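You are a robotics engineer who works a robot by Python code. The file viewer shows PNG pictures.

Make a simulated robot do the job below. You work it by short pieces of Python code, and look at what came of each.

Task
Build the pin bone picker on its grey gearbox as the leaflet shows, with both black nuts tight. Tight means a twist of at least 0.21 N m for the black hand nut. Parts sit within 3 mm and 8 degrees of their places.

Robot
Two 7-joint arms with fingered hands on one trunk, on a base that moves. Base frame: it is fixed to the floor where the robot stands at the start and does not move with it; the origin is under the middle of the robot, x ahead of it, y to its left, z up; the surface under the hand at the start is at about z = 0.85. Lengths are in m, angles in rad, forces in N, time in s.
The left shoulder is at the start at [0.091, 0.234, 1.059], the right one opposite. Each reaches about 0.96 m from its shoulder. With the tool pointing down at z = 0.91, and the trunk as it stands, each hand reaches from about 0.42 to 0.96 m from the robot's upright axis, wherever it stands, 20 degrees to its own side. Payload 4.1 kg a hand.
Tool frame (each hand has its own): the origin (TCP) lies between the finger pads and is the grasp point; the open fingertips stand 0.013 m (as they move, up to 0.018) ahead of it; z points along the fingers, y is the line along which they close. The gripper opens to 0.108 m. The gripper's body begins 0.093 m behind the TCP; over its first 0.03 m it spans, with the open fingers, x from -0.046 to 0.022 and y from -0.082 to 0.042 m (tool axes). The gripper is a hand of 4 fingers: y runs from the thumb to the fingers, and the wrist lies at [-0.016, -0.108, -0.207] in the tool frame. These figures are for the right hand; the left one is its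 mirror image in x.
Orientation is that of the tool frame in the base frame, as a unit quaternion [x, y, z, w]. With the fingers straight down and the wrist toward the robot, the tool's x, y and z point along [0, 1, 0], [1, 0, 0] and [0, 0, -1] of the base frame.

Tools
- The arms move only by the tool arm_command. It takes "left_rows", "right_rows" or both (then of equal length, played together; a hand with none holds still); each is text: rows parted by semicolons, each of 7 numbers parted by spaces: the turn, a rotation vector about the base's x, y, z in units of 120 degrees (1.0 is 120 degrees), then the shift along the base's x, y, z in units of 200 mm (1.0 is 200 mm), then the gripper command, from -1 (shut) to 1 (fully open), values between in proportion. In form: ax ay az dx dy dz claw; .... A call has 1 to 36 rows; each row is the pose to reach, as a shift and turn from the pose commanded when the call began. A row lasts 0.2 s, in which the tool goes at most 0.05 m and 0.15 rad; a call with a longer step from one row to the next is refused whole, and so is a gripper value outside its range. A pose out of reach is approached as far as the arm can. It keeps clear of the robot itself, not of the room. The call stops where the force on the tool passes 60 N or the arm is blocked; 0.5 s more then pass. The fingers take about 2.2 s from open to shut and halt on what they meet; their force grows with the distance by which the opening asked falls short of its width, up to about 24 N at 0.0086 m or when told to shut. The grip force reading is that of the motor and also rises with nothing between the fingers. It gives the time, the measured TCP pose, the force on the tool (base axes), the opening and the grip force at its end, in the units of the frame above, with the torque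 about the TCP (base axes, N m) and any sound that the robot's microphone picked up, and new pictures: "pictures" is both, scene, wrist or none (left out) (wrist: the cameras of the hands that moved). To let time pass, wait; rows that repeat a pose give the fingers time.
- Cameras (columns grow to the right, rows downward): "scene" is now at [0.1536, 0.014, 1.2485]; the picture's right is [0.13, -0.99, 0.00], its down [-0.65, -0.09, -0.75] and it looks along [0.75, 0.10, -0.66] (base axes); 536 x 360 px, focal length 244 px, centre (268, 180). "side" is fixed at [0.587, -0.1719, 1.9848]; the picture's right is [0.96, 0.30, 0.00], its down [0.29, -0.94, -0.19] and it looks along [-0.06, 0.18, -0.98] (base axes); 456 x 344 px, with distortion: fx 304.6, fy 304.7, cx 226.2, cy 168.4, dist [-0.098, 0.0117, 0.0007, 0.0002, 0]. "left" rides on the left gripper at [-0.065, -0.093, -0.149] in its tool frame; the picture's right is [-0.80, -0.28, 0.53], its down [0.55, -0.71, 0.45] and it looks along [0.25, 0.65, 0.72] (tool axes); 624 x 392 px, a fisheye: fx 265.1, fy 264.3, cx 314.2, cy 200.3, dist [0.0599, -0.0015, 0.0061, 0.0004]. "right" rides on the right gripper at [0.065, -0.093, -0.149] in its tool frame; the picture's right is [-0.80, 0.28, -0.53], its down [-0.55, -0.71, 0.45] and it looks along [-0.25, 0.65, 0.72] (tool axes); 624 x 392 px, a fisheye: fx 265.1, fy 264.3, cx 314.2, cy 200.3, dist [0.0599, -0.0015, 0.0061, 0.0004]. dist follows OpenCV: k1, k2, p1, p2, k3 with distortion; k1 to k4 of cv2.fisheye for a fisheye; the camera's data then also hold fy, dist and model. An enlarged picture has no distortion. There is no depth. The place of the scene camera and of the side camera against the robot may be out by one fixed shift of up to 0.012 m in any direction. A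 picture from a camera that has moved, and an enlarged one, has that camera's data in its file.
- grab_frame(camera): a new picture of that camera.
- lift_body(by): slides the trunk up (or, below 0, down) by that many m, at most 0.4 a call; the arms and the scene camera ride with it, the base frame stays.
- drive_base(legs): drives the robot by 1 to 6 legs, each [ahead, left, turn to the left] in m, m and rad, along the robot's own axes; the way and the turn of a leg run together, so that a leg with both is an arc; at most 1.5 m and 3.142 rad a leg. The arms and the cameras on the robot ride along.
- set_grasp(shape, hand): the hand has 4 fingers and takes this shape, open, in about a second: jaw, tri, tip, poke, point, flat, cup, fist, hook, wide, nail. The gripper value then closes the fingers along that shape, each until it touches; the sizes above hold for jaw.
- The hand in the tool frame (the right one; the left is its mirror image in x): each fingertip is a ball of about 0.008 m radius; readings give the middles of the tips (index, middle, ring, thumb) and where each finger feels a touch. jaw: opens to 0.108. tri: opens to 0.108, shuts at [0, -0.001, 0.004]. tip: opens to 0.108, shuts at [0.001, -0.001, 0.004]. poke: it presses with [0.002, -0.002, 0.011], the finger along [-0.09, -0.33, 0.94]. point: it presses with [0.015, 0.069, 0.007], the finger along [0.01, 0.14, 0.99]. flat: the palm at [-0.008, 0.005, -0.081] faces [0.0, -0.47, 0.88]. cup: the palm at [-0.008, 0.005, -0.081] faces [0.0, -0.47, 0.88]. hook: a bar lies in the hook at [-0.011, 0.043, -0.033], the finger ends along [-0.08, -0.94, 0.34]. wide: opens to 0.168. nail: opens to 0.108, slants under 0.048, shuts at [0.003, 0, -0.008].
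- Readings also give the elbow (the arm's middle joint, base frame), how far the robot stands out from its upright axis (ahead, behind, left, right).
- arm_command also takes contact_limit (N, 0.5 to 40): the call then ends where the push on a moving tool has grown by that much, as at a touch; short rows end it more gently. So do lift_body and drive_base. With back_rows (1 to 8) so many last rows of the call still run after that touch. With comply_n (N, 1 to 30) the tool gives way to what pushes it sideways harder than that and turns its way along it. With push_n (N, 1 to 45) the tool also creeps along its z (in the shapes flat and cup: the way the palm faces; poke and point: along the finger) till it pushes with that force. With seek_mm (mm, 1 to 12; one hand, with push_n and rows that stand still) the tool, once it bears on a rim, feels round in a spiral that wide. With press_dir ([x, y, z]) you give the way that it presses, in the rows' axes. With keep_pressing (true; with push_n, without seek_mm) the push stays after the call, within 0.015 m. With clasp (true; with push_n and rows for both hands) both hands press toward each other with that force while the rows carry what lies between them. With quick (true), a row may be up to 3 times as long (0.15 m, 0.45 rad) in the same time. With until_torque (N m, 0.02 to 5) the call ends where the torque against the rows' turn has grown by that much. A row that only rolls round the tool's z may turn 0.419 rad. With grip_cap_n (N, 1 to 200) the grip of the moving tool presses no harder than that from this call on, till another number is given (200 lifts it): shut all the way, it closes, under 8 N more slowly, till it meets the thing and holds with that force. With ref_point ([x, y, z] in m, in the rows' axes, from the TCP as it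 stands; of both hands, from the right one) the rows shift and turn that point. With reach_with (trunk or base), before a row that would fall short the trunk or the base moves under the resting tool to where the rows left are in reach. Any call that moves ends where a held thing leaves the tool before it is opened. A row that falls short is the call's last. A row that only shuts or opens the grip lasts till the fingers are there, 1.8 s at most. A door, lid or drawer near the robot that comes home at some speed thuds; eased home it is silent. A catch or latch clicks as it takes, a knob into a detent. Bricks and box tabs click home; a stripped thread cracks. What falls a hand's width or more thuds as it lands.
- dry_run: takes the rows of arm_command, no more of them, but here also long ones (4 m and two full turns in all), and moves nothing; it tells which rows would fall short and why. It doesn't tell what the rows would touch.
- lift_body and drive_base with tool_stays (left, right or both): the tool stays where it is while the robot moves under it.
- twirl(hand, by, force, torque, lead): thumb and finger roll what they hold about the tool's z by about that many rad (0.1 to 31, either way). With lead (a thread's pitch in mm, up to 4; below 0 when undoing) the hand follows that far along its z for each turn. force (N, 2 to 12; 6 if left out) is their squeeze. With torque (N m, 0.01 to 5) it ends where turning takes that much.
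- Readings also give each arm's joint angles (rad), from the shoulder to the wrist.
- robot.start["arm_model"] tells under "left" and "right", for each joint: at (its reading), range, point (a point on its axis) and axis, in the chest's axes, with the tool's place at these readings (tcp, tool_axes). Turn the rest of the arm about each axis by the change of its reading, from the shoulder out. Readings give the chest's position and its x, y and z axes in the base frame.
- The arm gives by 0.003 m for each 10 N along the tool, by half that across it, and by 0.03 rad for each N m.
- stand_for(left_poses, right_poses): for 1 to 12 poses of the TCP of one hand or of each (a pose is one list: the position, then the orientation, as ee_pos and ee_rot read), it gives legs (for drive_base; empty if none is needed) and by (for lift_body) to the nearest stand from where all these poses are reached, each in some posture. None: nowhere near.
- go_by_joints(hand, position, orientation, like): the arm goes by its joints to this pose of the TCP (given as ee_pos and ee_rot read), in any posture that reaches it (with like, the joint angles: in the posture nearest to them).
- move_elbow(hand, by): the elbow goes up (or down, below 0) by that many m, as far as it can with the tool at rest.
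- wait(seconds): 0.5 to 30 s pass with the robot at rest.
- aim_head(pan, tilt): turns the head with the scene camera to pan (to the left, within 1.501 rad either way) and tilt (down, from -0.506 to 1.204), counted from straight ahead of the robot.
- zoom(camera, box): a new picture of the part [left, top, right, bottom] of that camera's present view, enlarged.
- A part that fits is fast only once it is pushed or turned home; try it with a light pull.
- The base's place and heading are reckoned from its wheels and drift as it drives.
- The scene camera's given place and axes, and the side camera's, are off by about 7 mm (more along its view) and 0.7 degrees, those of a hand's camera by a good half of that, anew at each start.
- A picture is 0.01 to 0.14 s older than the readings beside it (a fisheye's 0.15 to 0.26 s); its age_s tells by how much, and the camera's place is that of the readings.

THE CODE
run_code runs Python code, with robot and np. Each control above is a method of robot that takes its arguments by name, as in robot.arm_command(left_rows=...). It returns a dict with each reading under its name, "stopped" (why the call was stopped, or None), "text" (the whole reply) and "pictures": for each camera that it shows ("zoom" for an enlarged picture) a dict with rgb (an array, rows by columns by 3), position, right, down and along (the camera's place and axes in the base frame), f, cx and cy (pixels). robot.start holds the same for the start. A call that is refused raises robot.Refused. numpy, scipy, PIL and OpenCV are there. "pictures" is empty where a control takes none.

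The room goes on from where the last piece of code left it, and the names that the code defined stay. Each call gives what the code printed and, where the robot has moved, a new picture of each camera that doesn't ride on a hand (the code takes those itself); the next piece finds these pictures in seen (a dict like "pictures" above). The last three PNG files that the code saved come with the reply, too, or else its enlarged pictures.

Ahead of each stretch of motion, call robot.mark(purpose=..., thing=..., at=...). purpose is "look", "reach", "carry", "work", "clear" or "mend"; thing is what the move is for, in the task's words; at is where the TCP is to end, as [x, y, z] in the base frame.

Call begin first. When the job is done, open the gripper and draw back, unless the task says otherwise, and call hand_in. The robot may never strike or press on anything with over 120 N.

Request:
begin()

```text
The code runs in /workdir/runs/start0.
time_s: 0.0
left_ee_pos: [0.5753, 0.3522, 1.1696]
left_ee_rot: [0.707, 0.707, 0.001, 0.001]
left_force: [-0.8, 0.3, -0.7]
left_moment: [0.01, 0.04, -0.01]
left_width: 0.1075
left_grasp_force: 0.0
left_shape: jaw
left_fingertips: [[-0.0088, 0.0612, 0.0045], [0.0102, 0.0619, 0.0036], [0.0285, 0.0617, -0.0001], [0.0072, -0.0598, 0.0023]]
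left_joint angles: [1.309, 1.286, -0.346, 1.967, 1.456, -1.927, 0.869]
left_elbow: [0.3123, 0.5422, 1.1251]
right_ee_pos: [0.5459, -0.1359, 1.1678]
right_ee_rot: [0.707, 0.707, -0.001, 0.001]
right_force: [0.1, -0.1, 0.1]
right_moment: [0.03, -0.04, 0.02]
right_width: 0.1076
right_grasp_force: 0.1
right_shape: jaw
right_fingertips: [[0.0092, 0.0608, 0.0042], [-0.0097, 0.0616, 0.0037], [-0.0273, 0.0629, -0.0004], [-0.0064, -0.062, 0.0024]]
right_joint angles: [1.78, 1.047, -0.803, 1.712, -1.695, 1.864, -2.129]
right_elbow: [0.3781, -0.4376, 1.2179]
trunk travel left (down, up): [-0.55, 0.39]
robot x, y, heading: [0.0005, -0.0039, 0.002]
stands out: [0.658, 0.289, 0.626, 0.519]
chest position: [0.0022, 0.001, 1.0431]
chest axes: [[1.0, 0.0, -0.0039], [0.0, 1.0, -0.0007], [0.0039, 0.0007, 1.0]]
head pan, tilt: [0.133, 0.714]
at 0 s; pictures: scene, side
```

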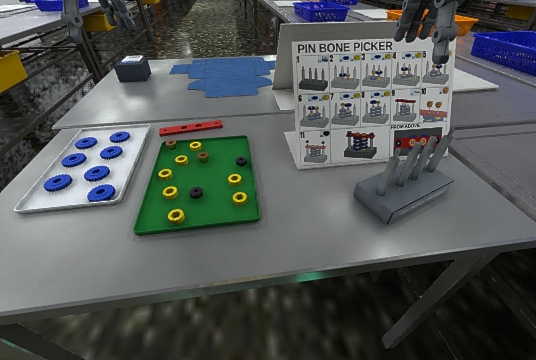

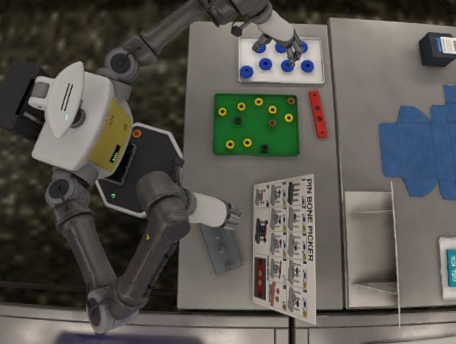

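```python
from PIL import Image
import os, json
print(robot.start.keys())
def save(p,name,scale=1):
    im=Image.fromarray(p['rgb'] if isinstance(p,dict) else p)
    if scale!=1: im=im.resize((int(im.width*scale),int(im.height*scale)),Image.LANCZOS)
    im.save(name)
    return name
z=robot.zoom(camera='scene',box=[285,30,465,175])
p=z['pictures']['zoom']; print(p['rgb'].shape,{k:v for k,v in p.items() if k!='rgb'})
save(p,'z1.png')
print(z['text'])
z=robot.zoom(camera='side',box=[245,170,325,330]); save(z['pictures']['zoom'],'z2.png')
```

```text
dict_keys(['stopped', 'text', 'time_s', 'left_ee_pos', 'left_ee_rot', 'left_force', 'left_moment', 'left_width', 'left_grasp_force', 'left_shape', 'left_fingertips', 'left_joint angles', 'left_elbow', 'right_ee_pos', 'right_ee_rot', 'right_force', 'right_moment', 'right_width', 'right_grasp_force', 'right_shape', 'right_fingertips', 'right_joint angles', 'right_elbow', 'trunk travel left (down, up)', 'robot x, y, heading', 'stands out', 'chest position', 'chest axes', 'head pan, tilt', 'pictures', 'arm_model'])
(360, 536, 3) {'position': array([0.1536, 0.014 , 1.2485]), 'right': array([ 1.322e-01, -9.912e-01,  2.000e-04]), 'down': array([-0.6525, -0.0872, -0.7528]), 'along': array([ 0.7462,  0.0994, -0.6583]), 'f': 606.6, 'cx': 2.3, 'cy': 372.4, 'age_s': 0.024}
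2.48 times; it has an f, cx and cy of its own
at 0 s; pictures: z1.png, z2.png
```

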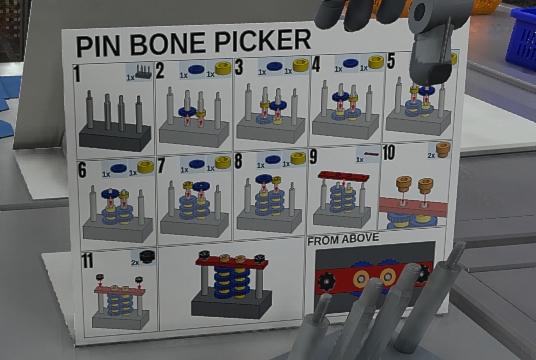

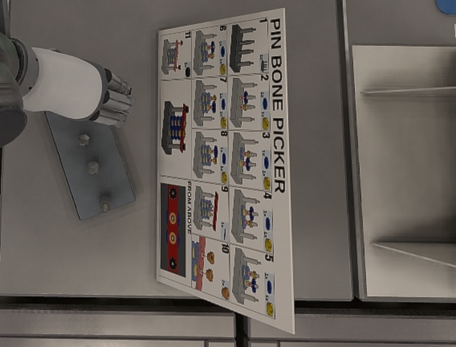

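```python
def zs(cam,box,name,scale=2):
    z=robot.zoom(camera=cam,box=box); p=z['pictures']['zoom']; save(p,name,scale); return p
a=zs('scene',[292,50,382,110],'z1.png')
b=zs('scene',[372,50,462,110],'z2.png')
c=zs('scene',[292,88,382,148],'z3.png')
```

```text
at 0 s; pictures: z1.png, z2.png, z3.png
```

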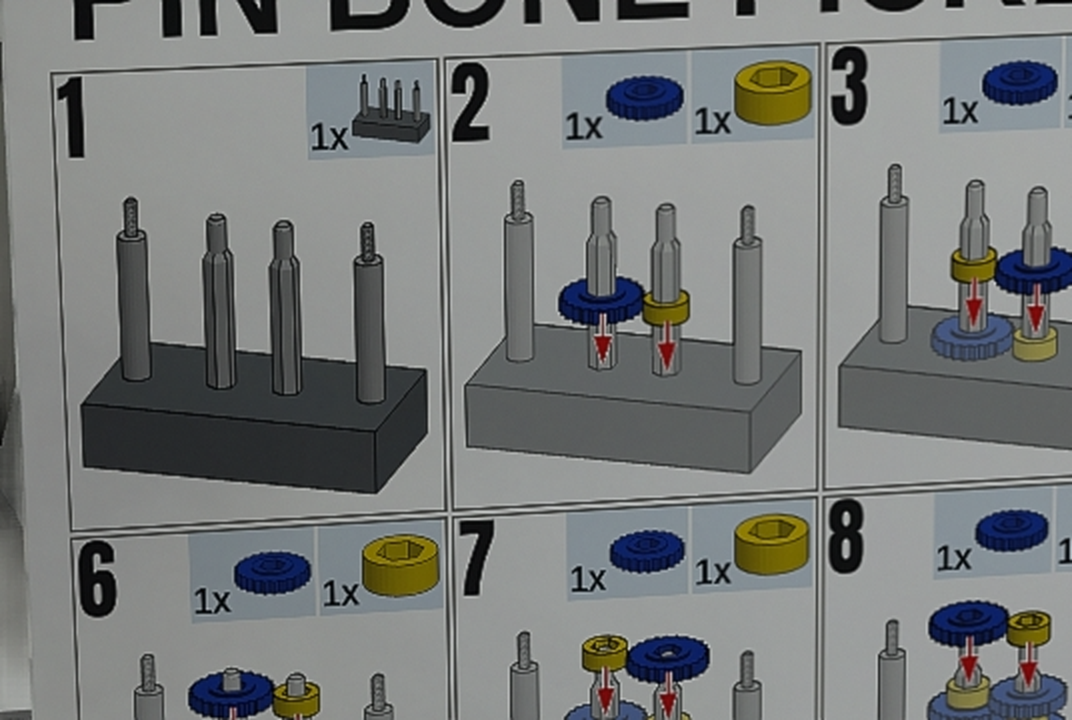

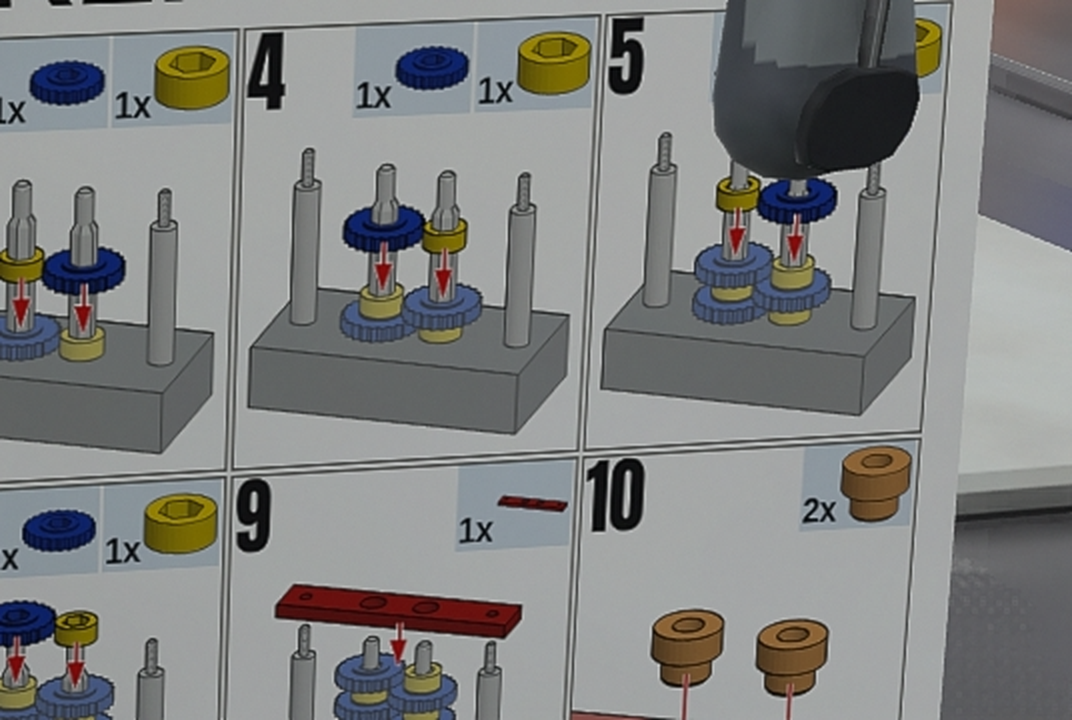

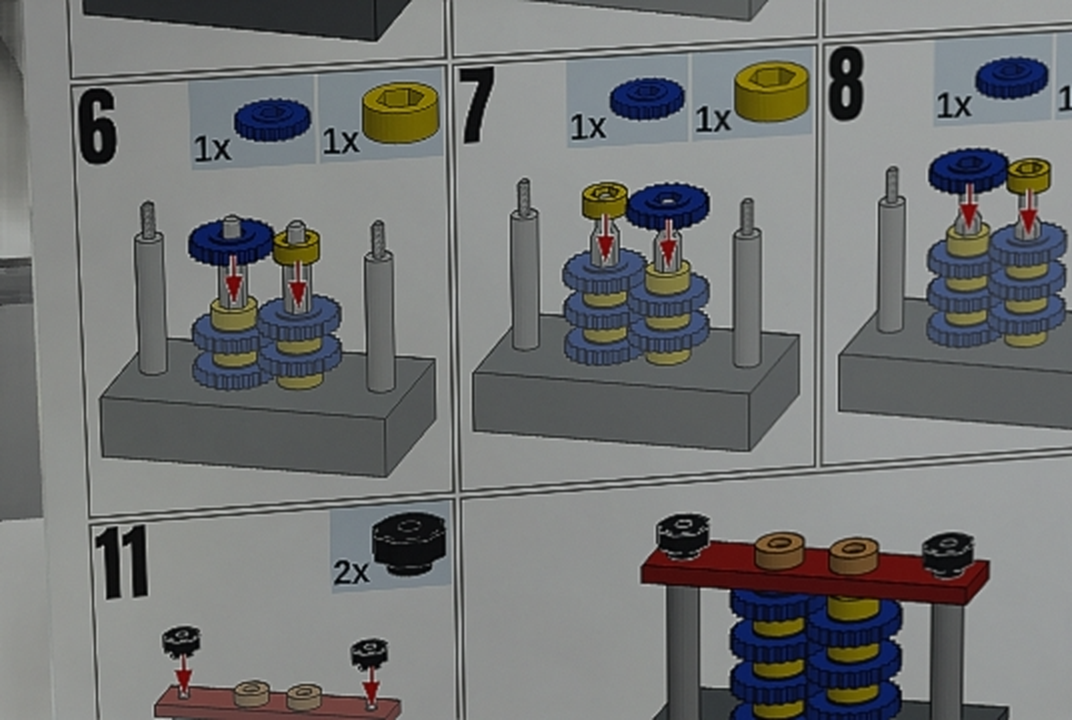

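```python
a=zs('scene',[368,84,458,144],'z1.png')
b=zs('scene',[296,118,386,178],'z2.png')
c=zs('scene',[368,114,458,174],'z3.png')
```

```text
at 0 s; pictures: z1.png, z2.png, z3.png
```

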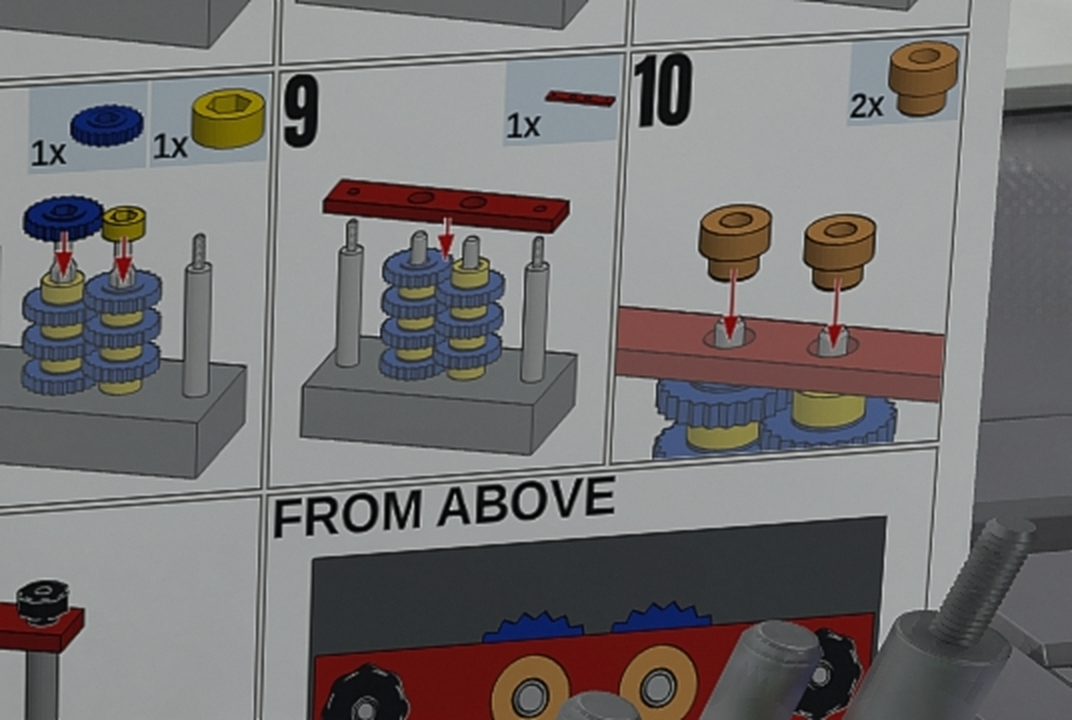

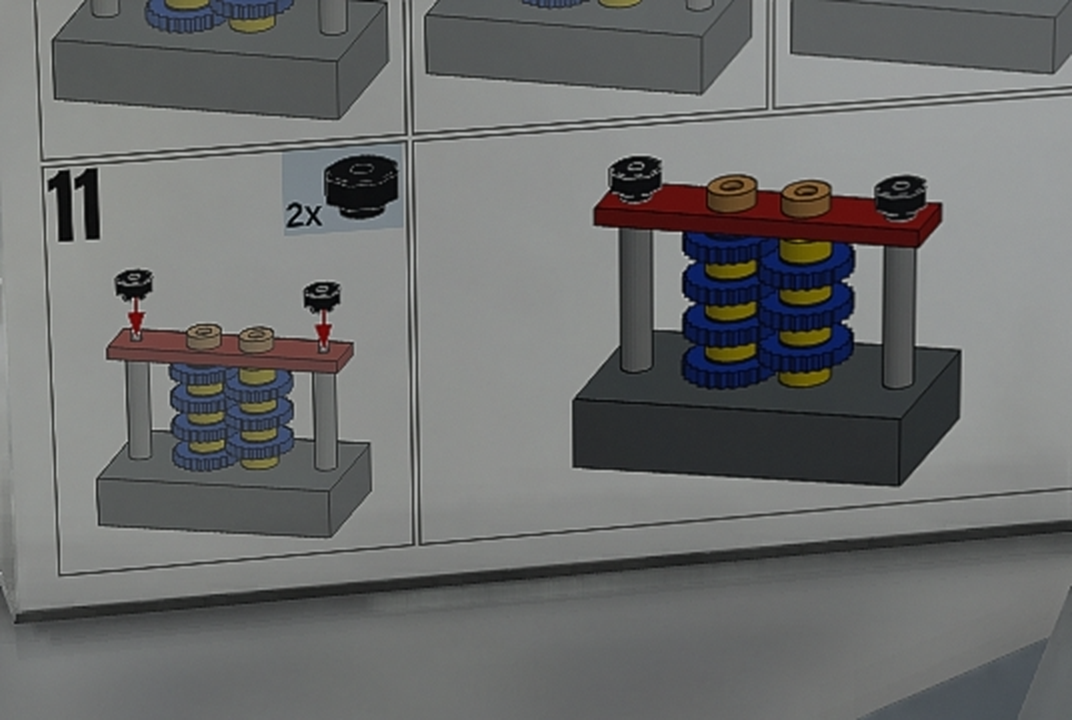

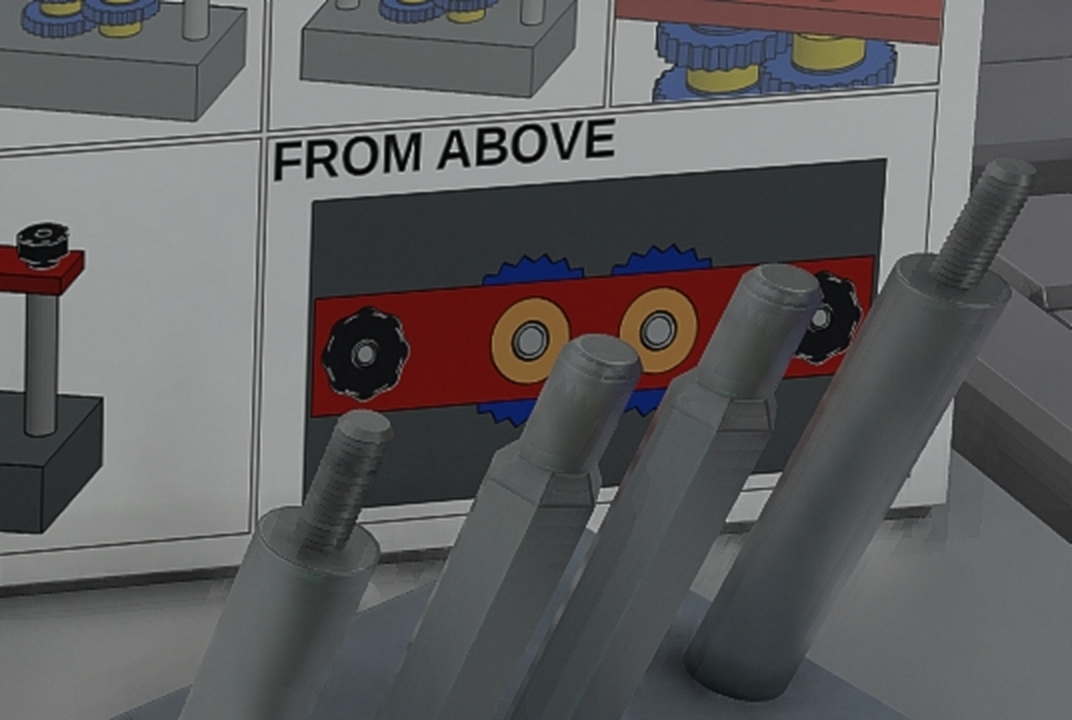

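```python
a=zs('scene',[10,115,160,215],'z1.png')
b=zs('scene',[120,115,290,240],'z2.png')
c=zs('scene',[335,120,485,230],'z3.png')
```

```text
at 0 s; pictures: z1.png, z2.png, z3.png
```

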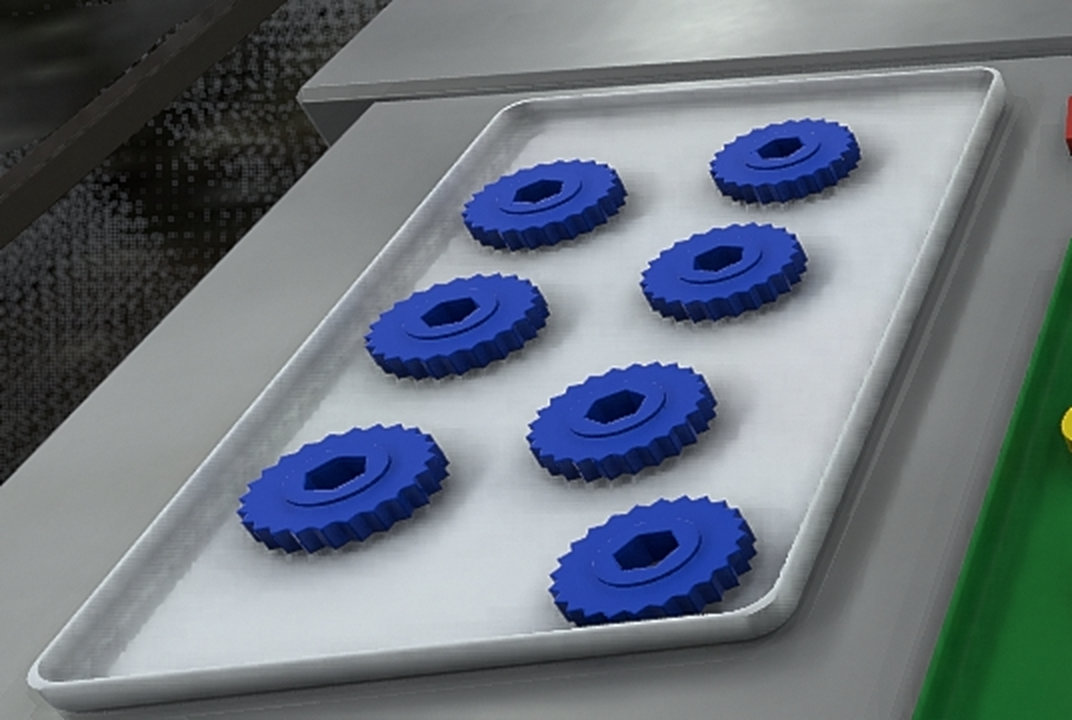

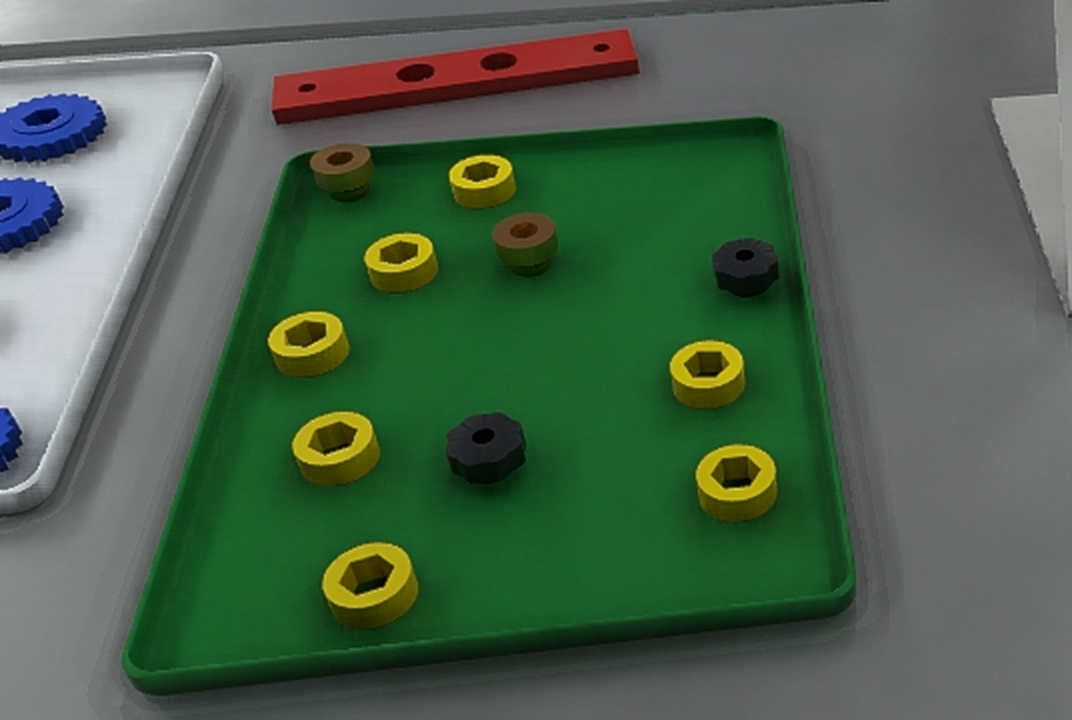

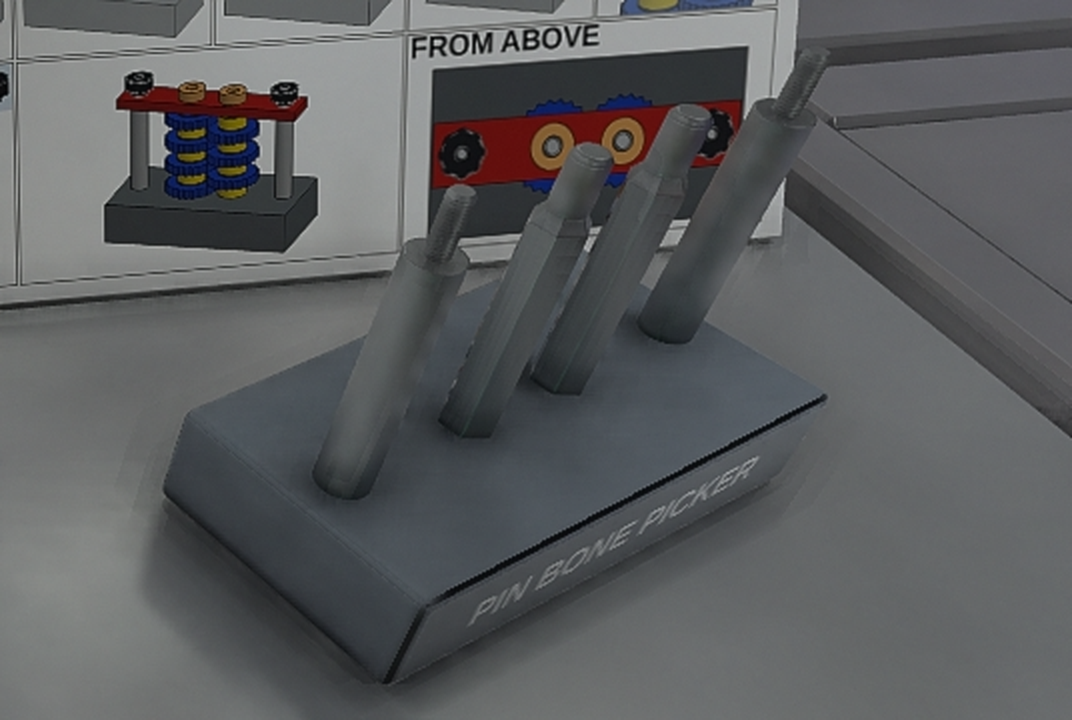

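```python
a=zs('side',[230,28,332,92],'z1.png')
b=zs('side',[208,84,332,164],'z2.png')
c=zs('side',[180,210,270,280],'z3.png')
```

```text
at 0 s; pictures: z1.png, z2.png, z3.png
```

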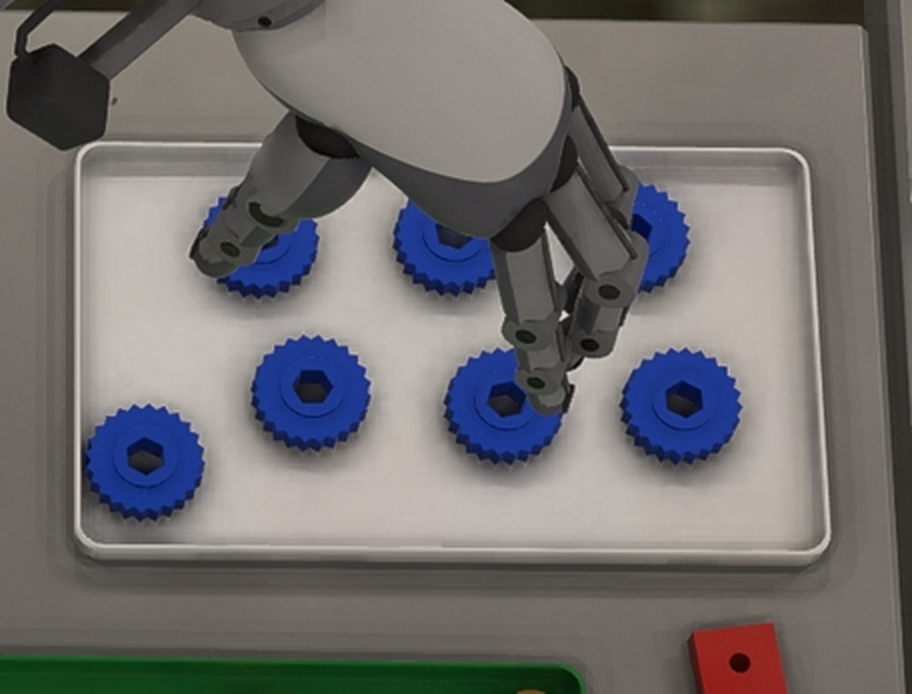

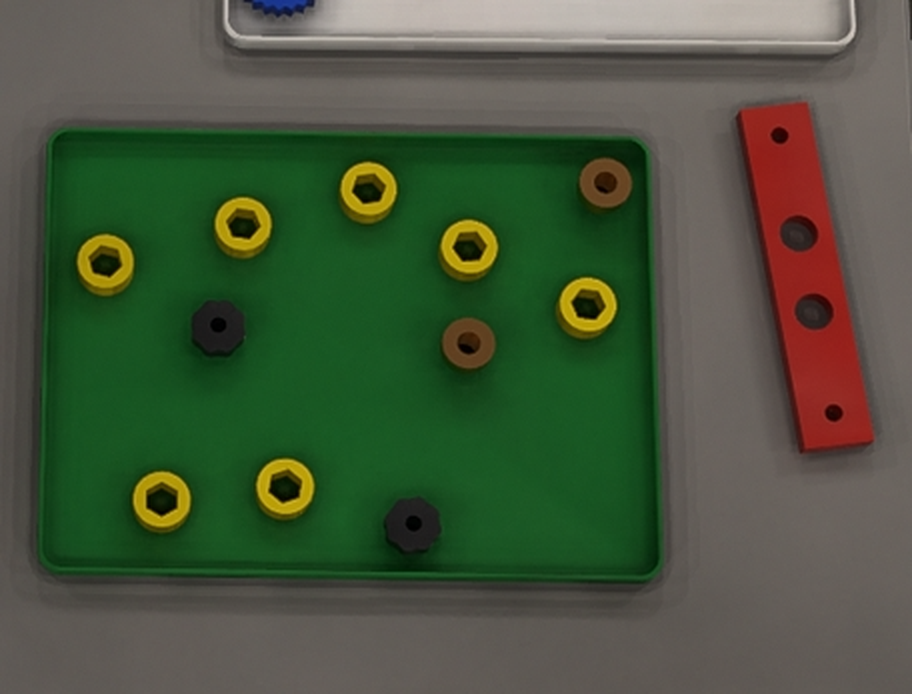

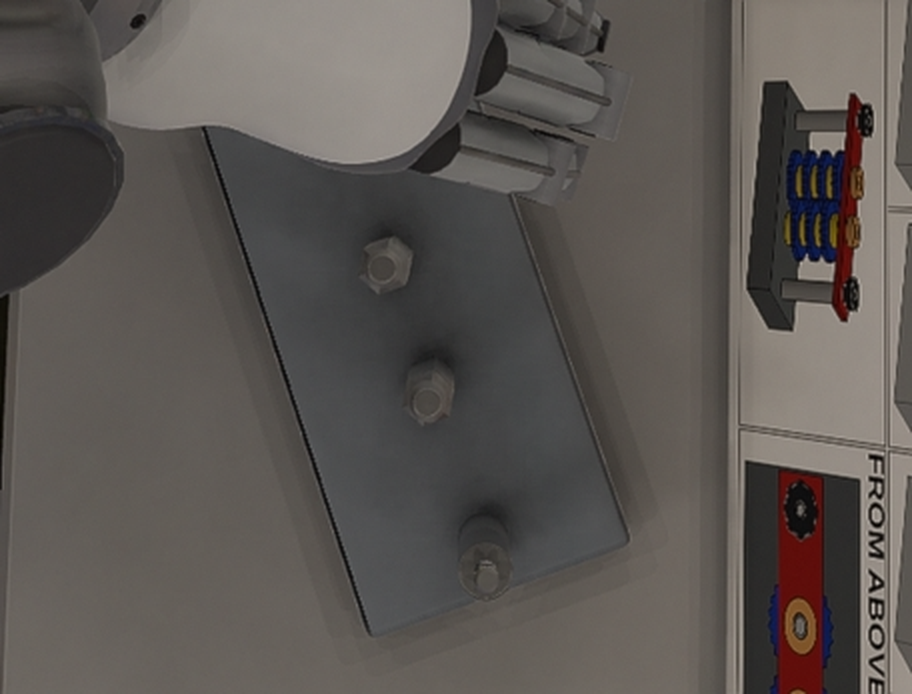

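```python
import cv2, pickle
from scipy.spatial.transform import Rotation as Rot
from scipy.optimize import least_squares
np.set_printoptions(precision=4,suppress=True,linewidth=160)
S=robot.start
for k,p in S['pictures'].items(): print(k,{a:b for a,b in p.items() if a!='rgb'})
print(S['arm_model'])
def ray(p,u,v):
    x=(u-p['cx'])/p['f']; y=(v-p['cy'])/p.get('fy',p['f'])
    if 'dist' in p and p['dist'] is not None:
        K=np.eye(3); pt=np.array([[[x,y]]],float)
        if 'fish' in str(p.get('model','')):
            x,y=cv2.fisheye.undistortPoints(pt,K,np.array(p['dist'],float))[0,0]
        else:
            x,y=cv2.undistortPoints(pt,K,np.array(p['dist'],float))[0,0]
    d=x*np.array(p['right'])+y*np.array(p['down'])+np.array(p['along'])
    return np.array(p['position'],float),d/np.linalg.norm(d)
def onz(p,u,v,z):
    o,d=ray(p,u,v); return o+d*(z-o[2])/d[2]
def proj(p,X):
    X=np.atleast_2d(np.array(X,float))-np.array(p['position'])
    c=np.stack([X@np.array(p['right']),X@np.array(p['down']),X@np.array(p['along'])],1)
    x=c[:,0]/c[:,2]; y=c[:,1]/c[:,2]
    if 'dist' in p and p['dist'] is not None:
        k=p['dist']
        if 'fish' in str(p.get('model','')):
            r=np.hypot(c[:,0],c[:,1]); th=np.arctan2(r,c[:,2]); td=th*(1+k[0]*th**2+k[1]*th**4+k[2]*th**6+k[3]*th**8)
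            x=c[:,0]/np.maximum(r,1e-12)*td; y=c[:,1]/np.maximum(r,1e-12)*td
        else:
            r2=x*x+y*y; g=1+k[0]*r2+k[1]*r2**2+k[4]*r2**3
            x,y=x*g+2*k[2]*x*y+k[3]*(r2+2*x*x), y*g+k[2]*(r2+2*y*y)+2*k[3]*x*y
    return np.stack([x*p['f']+p['cx'],y*p.get('fy',p['f'])+p['cy']],1)
def tri(rays):
    A=np.zeros((3,3));b=np.zeros(3)
    for o,d in rays:
        M=np.eye(3)-np.outer(d,d);A+=M;b+=M@o
    X=np.linalg.solve(A,b)
    return X,[np.linalg.norm(np.cross(X-o,d)) for o,d in rays]
G={}
G['sc_top']=zs('scene',[378,122,467,182],'z1.png')
G['sc_bot']=zs('scene',[352,166,441,226],'z2.png')
G['sd']=zs('side',[188,218,264,275],'z3.png')
for k in G: print(k,{a:b for a,b in G[k].items() if a!='rgb'})
```

```text
scene {'position': array([0.1536, 0.014 , 1.2485]), 'right': array([ 0.1322, -0.9912,  0.0002]), 'down': array([-0.6525, -0.0872, -0.7528]), 'along': array([ 0.7462,  0.0994, -0.6583]), 'f': 244.3, 'cx': 268.0, 'cy': 180.0, 'age_s': 0.024}
right {'position': array([ 0.4532, -0.0697,  1.3169]), 'right': array([ 0.2832, -0.7972,  0.533 ]), 'down': array([-0.7043, -0.5502, -0.4487]), 'along': array([ 0.6509, -0.2483, -0.7174]), 'f': 265.1, 'cx': 314.2, 'cy': 200.3, 'fy': 264.3, 'dist': array([ 0.0599, -0.0015,  0.0061,  0.0004]), 'model': 'fisheye', 'age_s': 0.204}
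left {'position': array([0.4838, 0.2868, 1.3179]), 'right': array([-0.283 , -0.7981, -0.5319]), 'down': array([-0.7058,  0.5489, -0.4478]), 'along': array([ 0.6493,  0.2487, -0.7187]), 'f': 265.1, 'cx': 314.2, 'cy': 200.3, 'fy': 264.3, 'dist': array([ 0.0599, -0.0015,  0.0061,  0.0004]), 'model': 'fisheye', 'age_s': 0.196}
side {'position': array([ 0.587 , -0.1719,  1.9848]), 'right': array([0.9553, 0.2957, 0.    ]), 'down': array([ 0.2902, -0.9376, -0.1918]), 'along': array([-0.0567,  0.1832, -0.9814]), 'f': 304.6, 'cx': 226.2, 'cy': 168.4, 'fy': 304.7, 'dist': array([-0.098 ,  0.0117,  0.0007,  0.0002,  0.    ]), 'model': 'radial', 'age_s': 0.031}
{'left': {'at': [1.30882, 1.28613, -0.3454, 1.96681, 1.45473, -1.92719, 0.86987], 'range': [[-1.15192, 2.96706], [-0.40143, 2.56563], [-2.56563, 2.56563], [0.03491, 2.51327], [-2.86234, 2.86234], [-2.00713, 2.00713], [-3.00197, 3.00197]], 'point': [[0.0659, 0.1649, 0.0007], [0.0868, 0.2338, 0.0162], [0.148, 0.3301, 0.0291], [0.3069, 0.5415, 0.0828], [0.357, 0.485, 0.1631], [0.4568, 0.3662, 0.338], [0.4902, 0.3662, 0.2943]], 'axis': [[0.0012, -0.9551, -0.2962], [0.2554, -0.2861, 0.9236], [-0.5326, -0.8389, -0.1126], [0.6728, -0.3389, -0.6577], [-0.2683, 0.7166, -0.6438], [-0.607, -0.6447, -0.4647], [-0.6074, -0.0007, 0.7944]], 'slides': [False, False, False, False, False, False, False], 'tcp': [0.5665, 0.3502, 0.1317], 'tool_axes': [[-0.0002, 1.0, 0.0008], [1.0, 0.0002, 0.007], [0.007, 0.0008, -1.0]]}, 'right': {'at': [1.78058, 1.04702, -0.80198, 1.7113, -1.69454, 1.86436, -2.12895], 'range': [[-1.15192, 2.96706], [-0.40143, 2.56563], [-2.56563, 2.56563], [0.03491, 2.51327], [-2.86234, 2.86234], [-2.00713, 2.00713], [-3.00197, 3.00197]], 'point': [[0.0659, -0.1664, 0.0004], [0.0871, -0.2322, 0.0256], [0.1693, -0.3016, 0.0657],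 [0.3717, -0.4404, 0.178], [0.4195, -0.3703, 0.2483], [0.4266, -0.1535, 0.3355], [0.46, -0.1535, 0.2918]], 'axis': [[-0.0012, -0.9555, 0.2949], [0.2119, -0.2884, -0.9338], [0.7162, -0.6043, 0.3491], [-0.6146, -0.3091, 0.7258], [0.227, 0.8118, 0.538], [-0.6738, 0.5298, -0.515], [0.6074, 0.0002, -0.7944]], 'slides': [False, False, False, False, False, False, False], 'tcp': [0.5362, -0.1373, 0.1293], 'tool_axes': [[0.0, 1.0, 0.0003], [1.0, 0.0, 0.007], [0.007, 0.0003, -1.0]]}}
sc_top {'position': array([0.1536, 0.014 , 1.2485]), 'right': array([ 0.1322, -0.9912,  0.0002]), 'down': array([-0.6525, -0.0872, -0.7528]), 'along': array([ 0.7462,  0.0994, -0.6583]), 'f': 1466.1, 'cx': -659.0, 'cy': 348.0, 'age_s': 0.024}
sc_bot {'position': array([0.1536, 0.014 , 1.2485]), 'right': array([ 0.1322, -0.9912,  0.0002]), 'down': array([-0.6525, -0.0872, -0.7528]), 'along': array([ 0.7462,  0.0994, -0.6583]), 'f': 1466.1, 'cx': -503.0, 'cy': 84.0, 'age_s': 0.024}
sd {'position': array([ 0.587 , -0.1719,  1.9848]), 'right': array([0.9553, 0.2957, 0.    ]), 'down': array([ 0.2902, -0.9376, -0.1918]), 'along': array([-0.0567,  0.1832, -0.9814]), 'f': 1802.2, 'cx': 229.3, 'cy': -293.0, 'age_s': 0.031}
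at 0 s; pictures: z1.png, z2.png, z3.png
```

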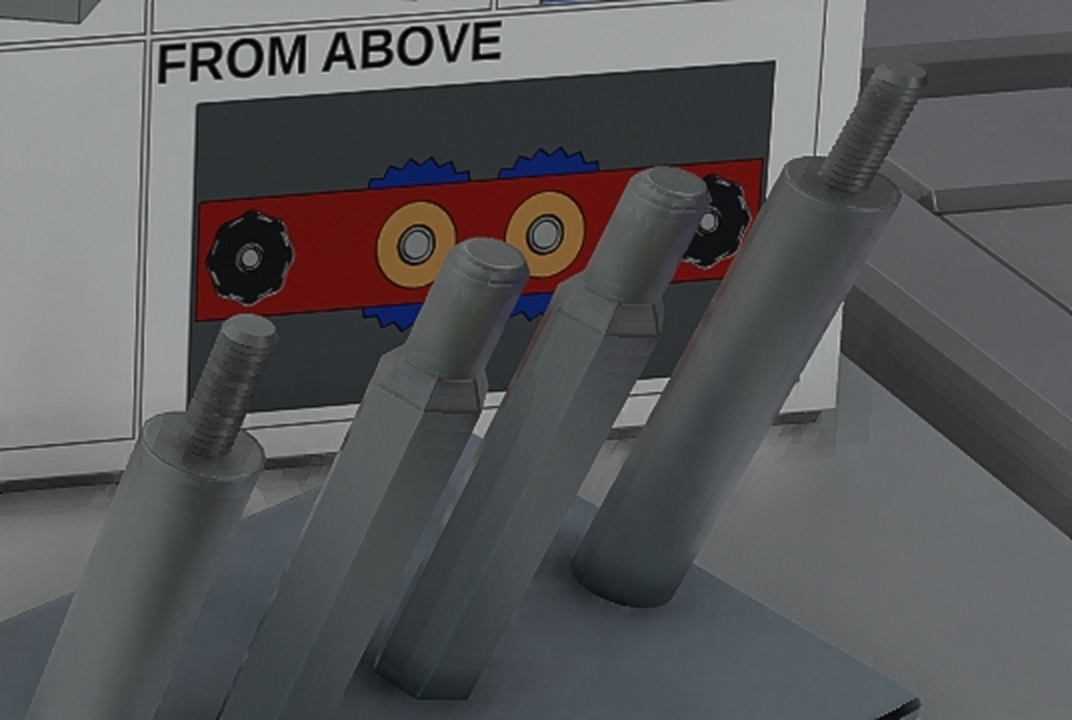

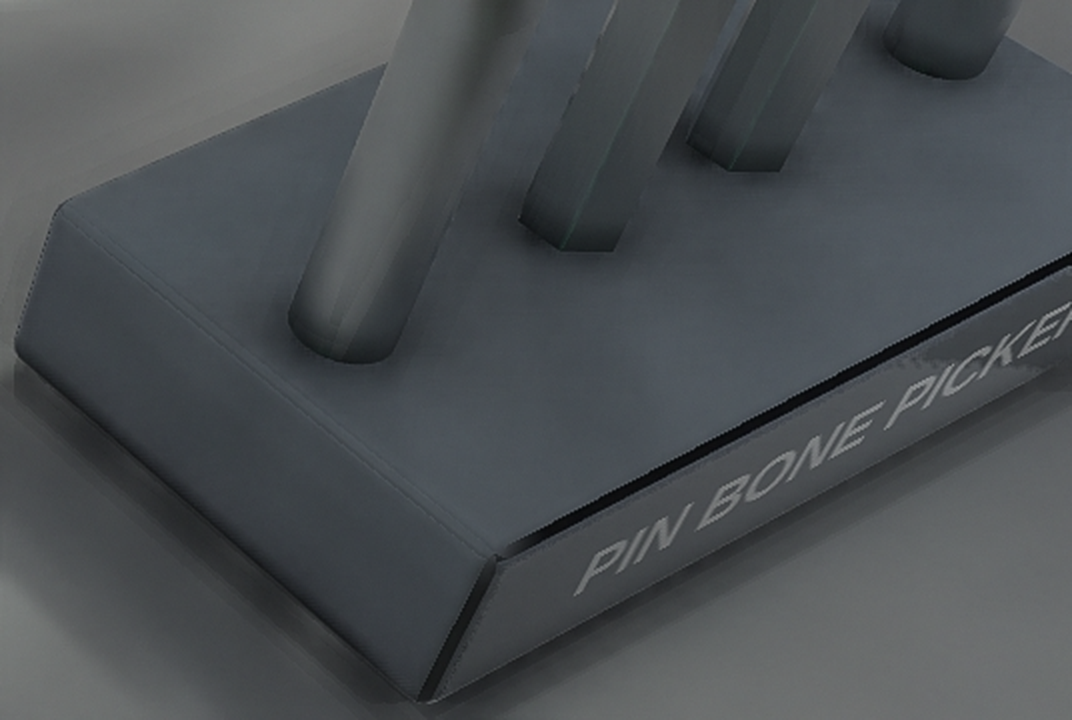

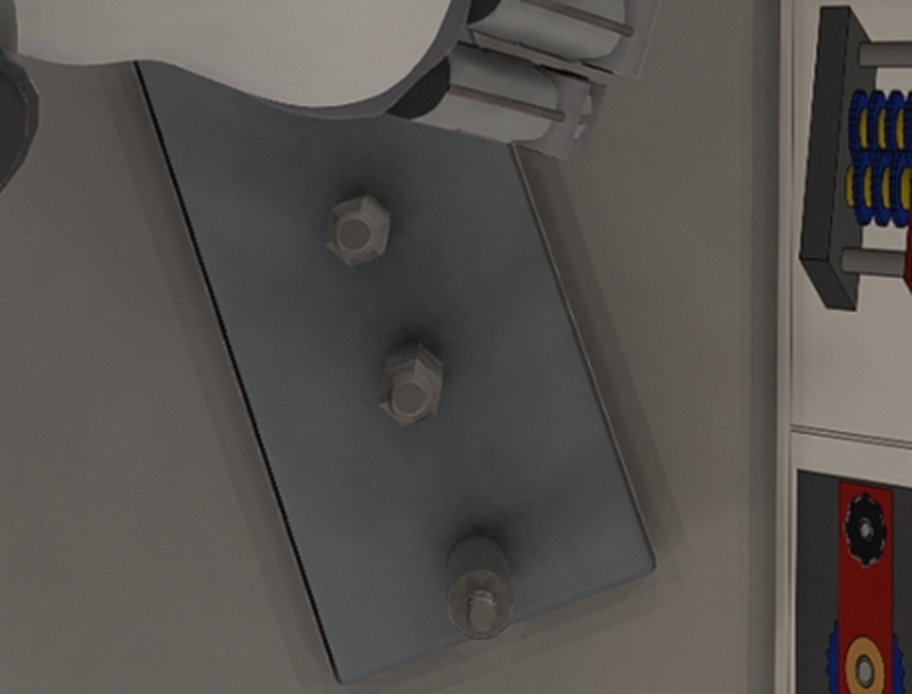

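```python
r=robot.grab_frame(camera='right'); save(r['pictures']['right'],'z1.png',2); R0=r['pictures']['right']
r=robot.grab_frame(camera='left'); save(r['pictures']['left'],'z2.png',2); L0=r['pictures']['left']
print(r.keys())
def R2(p,u,v,s=2): return ray(p,(u+0.5)/s-0.5,(v+0.5)/s-0.5)
print('shaftA top',tri([R2(G['sc_top'],492,257),R2(G['sd'],352,234)]))
print('shaftB top',tri([R2(G['sc_top'],671,184),R2(G['sd'],407,400)]))
print('post2 top',tri([R2(G['sc_top'],901,75),R2(G['sd'],482,617)]))
print('post2 shoulder',tri([R2(G['sc_top'],842,185),R2(G['sd'],481,604)]))
print('corner',tri([R2(G['sc_top'],920,703),R2(G['sd'],340,683)]))
```

```text
dict_keys(['stopped', 'text', 'taken', 'pictures'])
shaftA top (array([ 0.5685, -0.2093,  1.0041]), [np.float64(0.0004009827286817706), np.float64(0.00040098272868175174)])
shaftB top (array([ 0.5954, -0.2454,  1.0036]), [np.float64(3.355390848374552e-05), np.float64(3.355390848386311e-05)])
post2 top (array([ 0.6301, -0.2916,  1.0073]), [np.float64(0.00026641632303970995), np.float64(0.0002664163230399149)])
post2 shoulder (array([ 0.6296, -0.2913,  0.9867]), [np.float64(0.0005732095994374989), np.float64(0.0005732095994373979)])
corner (array([ 0.6013, -0.3339,  0.8991]), [np.float64(1.1324726476782921e-05), np.float64(1.1324726476614936e-05)])
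at 0 s; pictures: z1.png, z2.png
```

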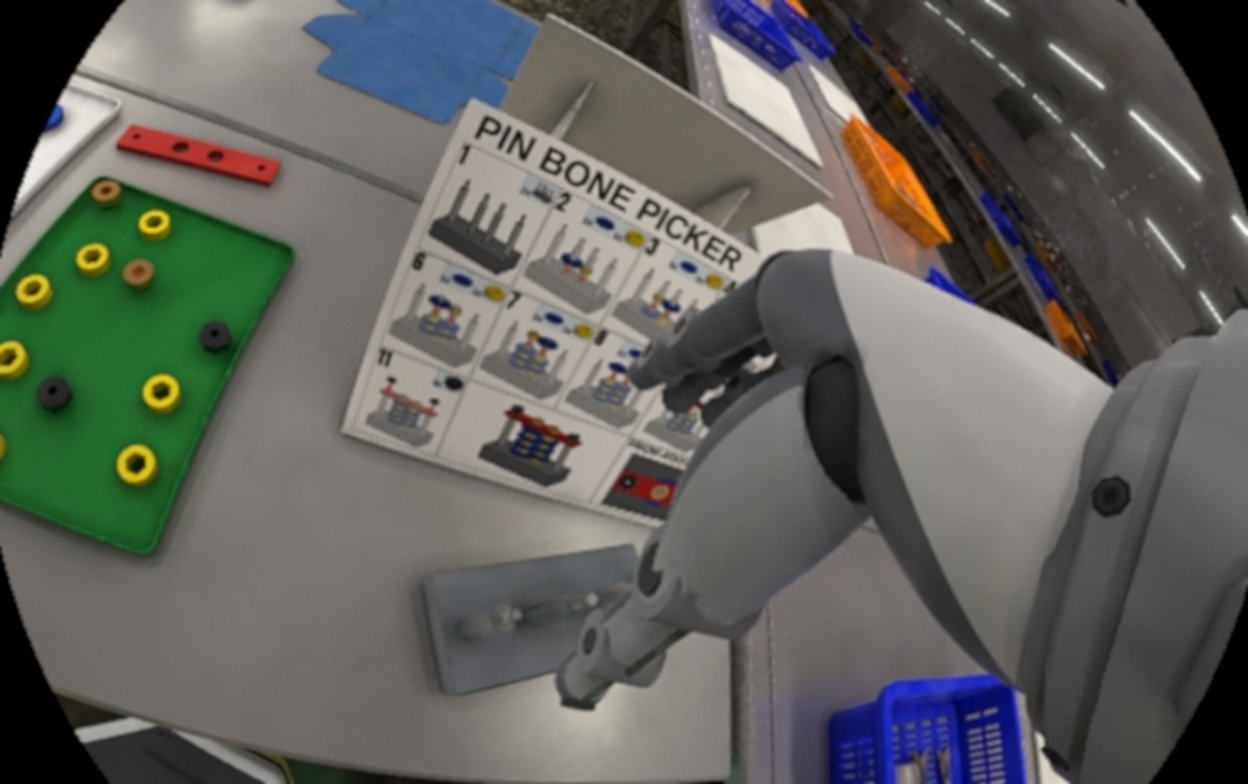

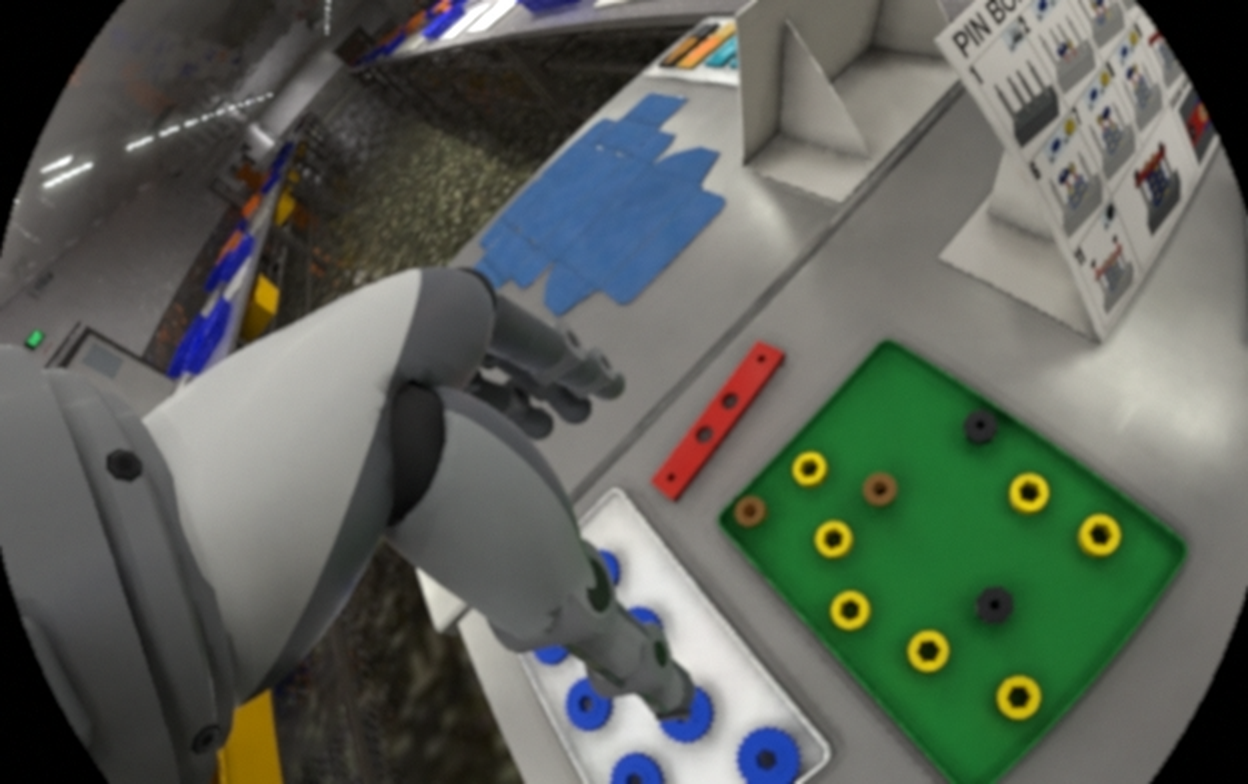

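```python
SC0=S['pictures']['scene']; SD0=S['pictures']['side']
# rough pixel centres (top faces) from earlier zooms
zb=robot.zoom(camera='scene',box=[120,115,290,240])['pictures']['zoom']
zd=robot.zoom(camera='side',box=[208,84,332,164])['pictures']['zoom']
za=robot.zoom(camera='scene',box=[10,115,160,215])['pictures']['zoom']
zc=robot.zoom(camera='side',box=[230,28,332,92])['pictures']['zoom']
obs={'Y1':((369,573),(105,263)),'Y2':((334,437),(243,225)),'Y3':((307,333),(368,188)),'Y4':((400,252),(468,247)),'Y5':((482,172),(587,305)),
'Y6':((736,471),(161,500)),'Y7':((707,363),(285,486)),'N1':((484,436),(217,325)),'N2':((745,255),(413,523)),'B1':((524,231),(468,342)),'B2':((341,159),(605,182)),
'Ph1':((307,88),(779,135)),'Ph2':((415,73),(798,233)),'Ph3':((498,61),(813,311)),'Ph4':((601,48),(833,412))}
P0={}
for k,(a,b) in obs.items():
    X,e=tri([R2(zb,*a),R2(zd,*b)]); P0[k]=X; print(k,X,np.round(e[0]*1000,2))
obsd={'D1':((646,551),(146,456)),'D2':((614,407),(312,387)),'D3':((717,258),(506,400)),'D4':((781,148),(683,399))}
for k,(a,b) in obsd.items():
    X,e=tri([R2(za,*a),R2(zc,*b)]); P0[k]=X; print(k,X,np.round(e[0]*1000,2))
zD=np.mean([P0[k][2] for k in obsd])
for k,a in {'D5':(335,474),'D6':(451,312),'D7':(539,192)}.items():
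    o,d=R2(za,*a); P0[k]=o+d*(zD-o[2])/d[2]; print(k,P0[k])
```

```text
Y1 [0.4442 0.2387 0.8814] 3.09
Y2 [0.508  0.2811 0.8799] 3.44
Y3 [0.5661 0.3203 0.8796] 4.27
Y4 [0.6259 0.3044 0.8791] 3.86
Y5 [0.6947 0.2921 0.8779] 3.92
Y6 [0.5099 0.1243 0.8805] 2.13
Y7 [0.5694 0.1502 0.8796] 2.75
N1 [0.511  0.2216 0.8852] 3.22
N2 [0.6383 0.1495 0.8834] 2.9
B1 [0.6395 0.2506 0.886 ] 3.79
B2 [0.6858 0.3579 0.8855] 4.49
Ph1 [0.7701 0.4187 0.8715] 4.51
Ph2 [0.7932 0.3675 0.8714] 4.1
Ph3 [0.8111 0.327  0.8719] 3.92
Ph4 [0.8346 0.276  0.8709] 3.87
D1 [0.4862 0.4331 0.8785] 4.51
D2 [0.5494 0.4888 0.8784] 4.48
D3 [0.6361 0.5089 0.8783] 4.48
D4 [0.7138 0.5329 0.878 ] 5.08
D5 [0.5061 0.5492 0.8783]
D6 [0.5912 0.5763 0.8783]
D7 [0.6685 0.6    0.8783]
at 0 s; pictures: 022_zoom.png, 023_zoom.png, 024_zoom.png
```

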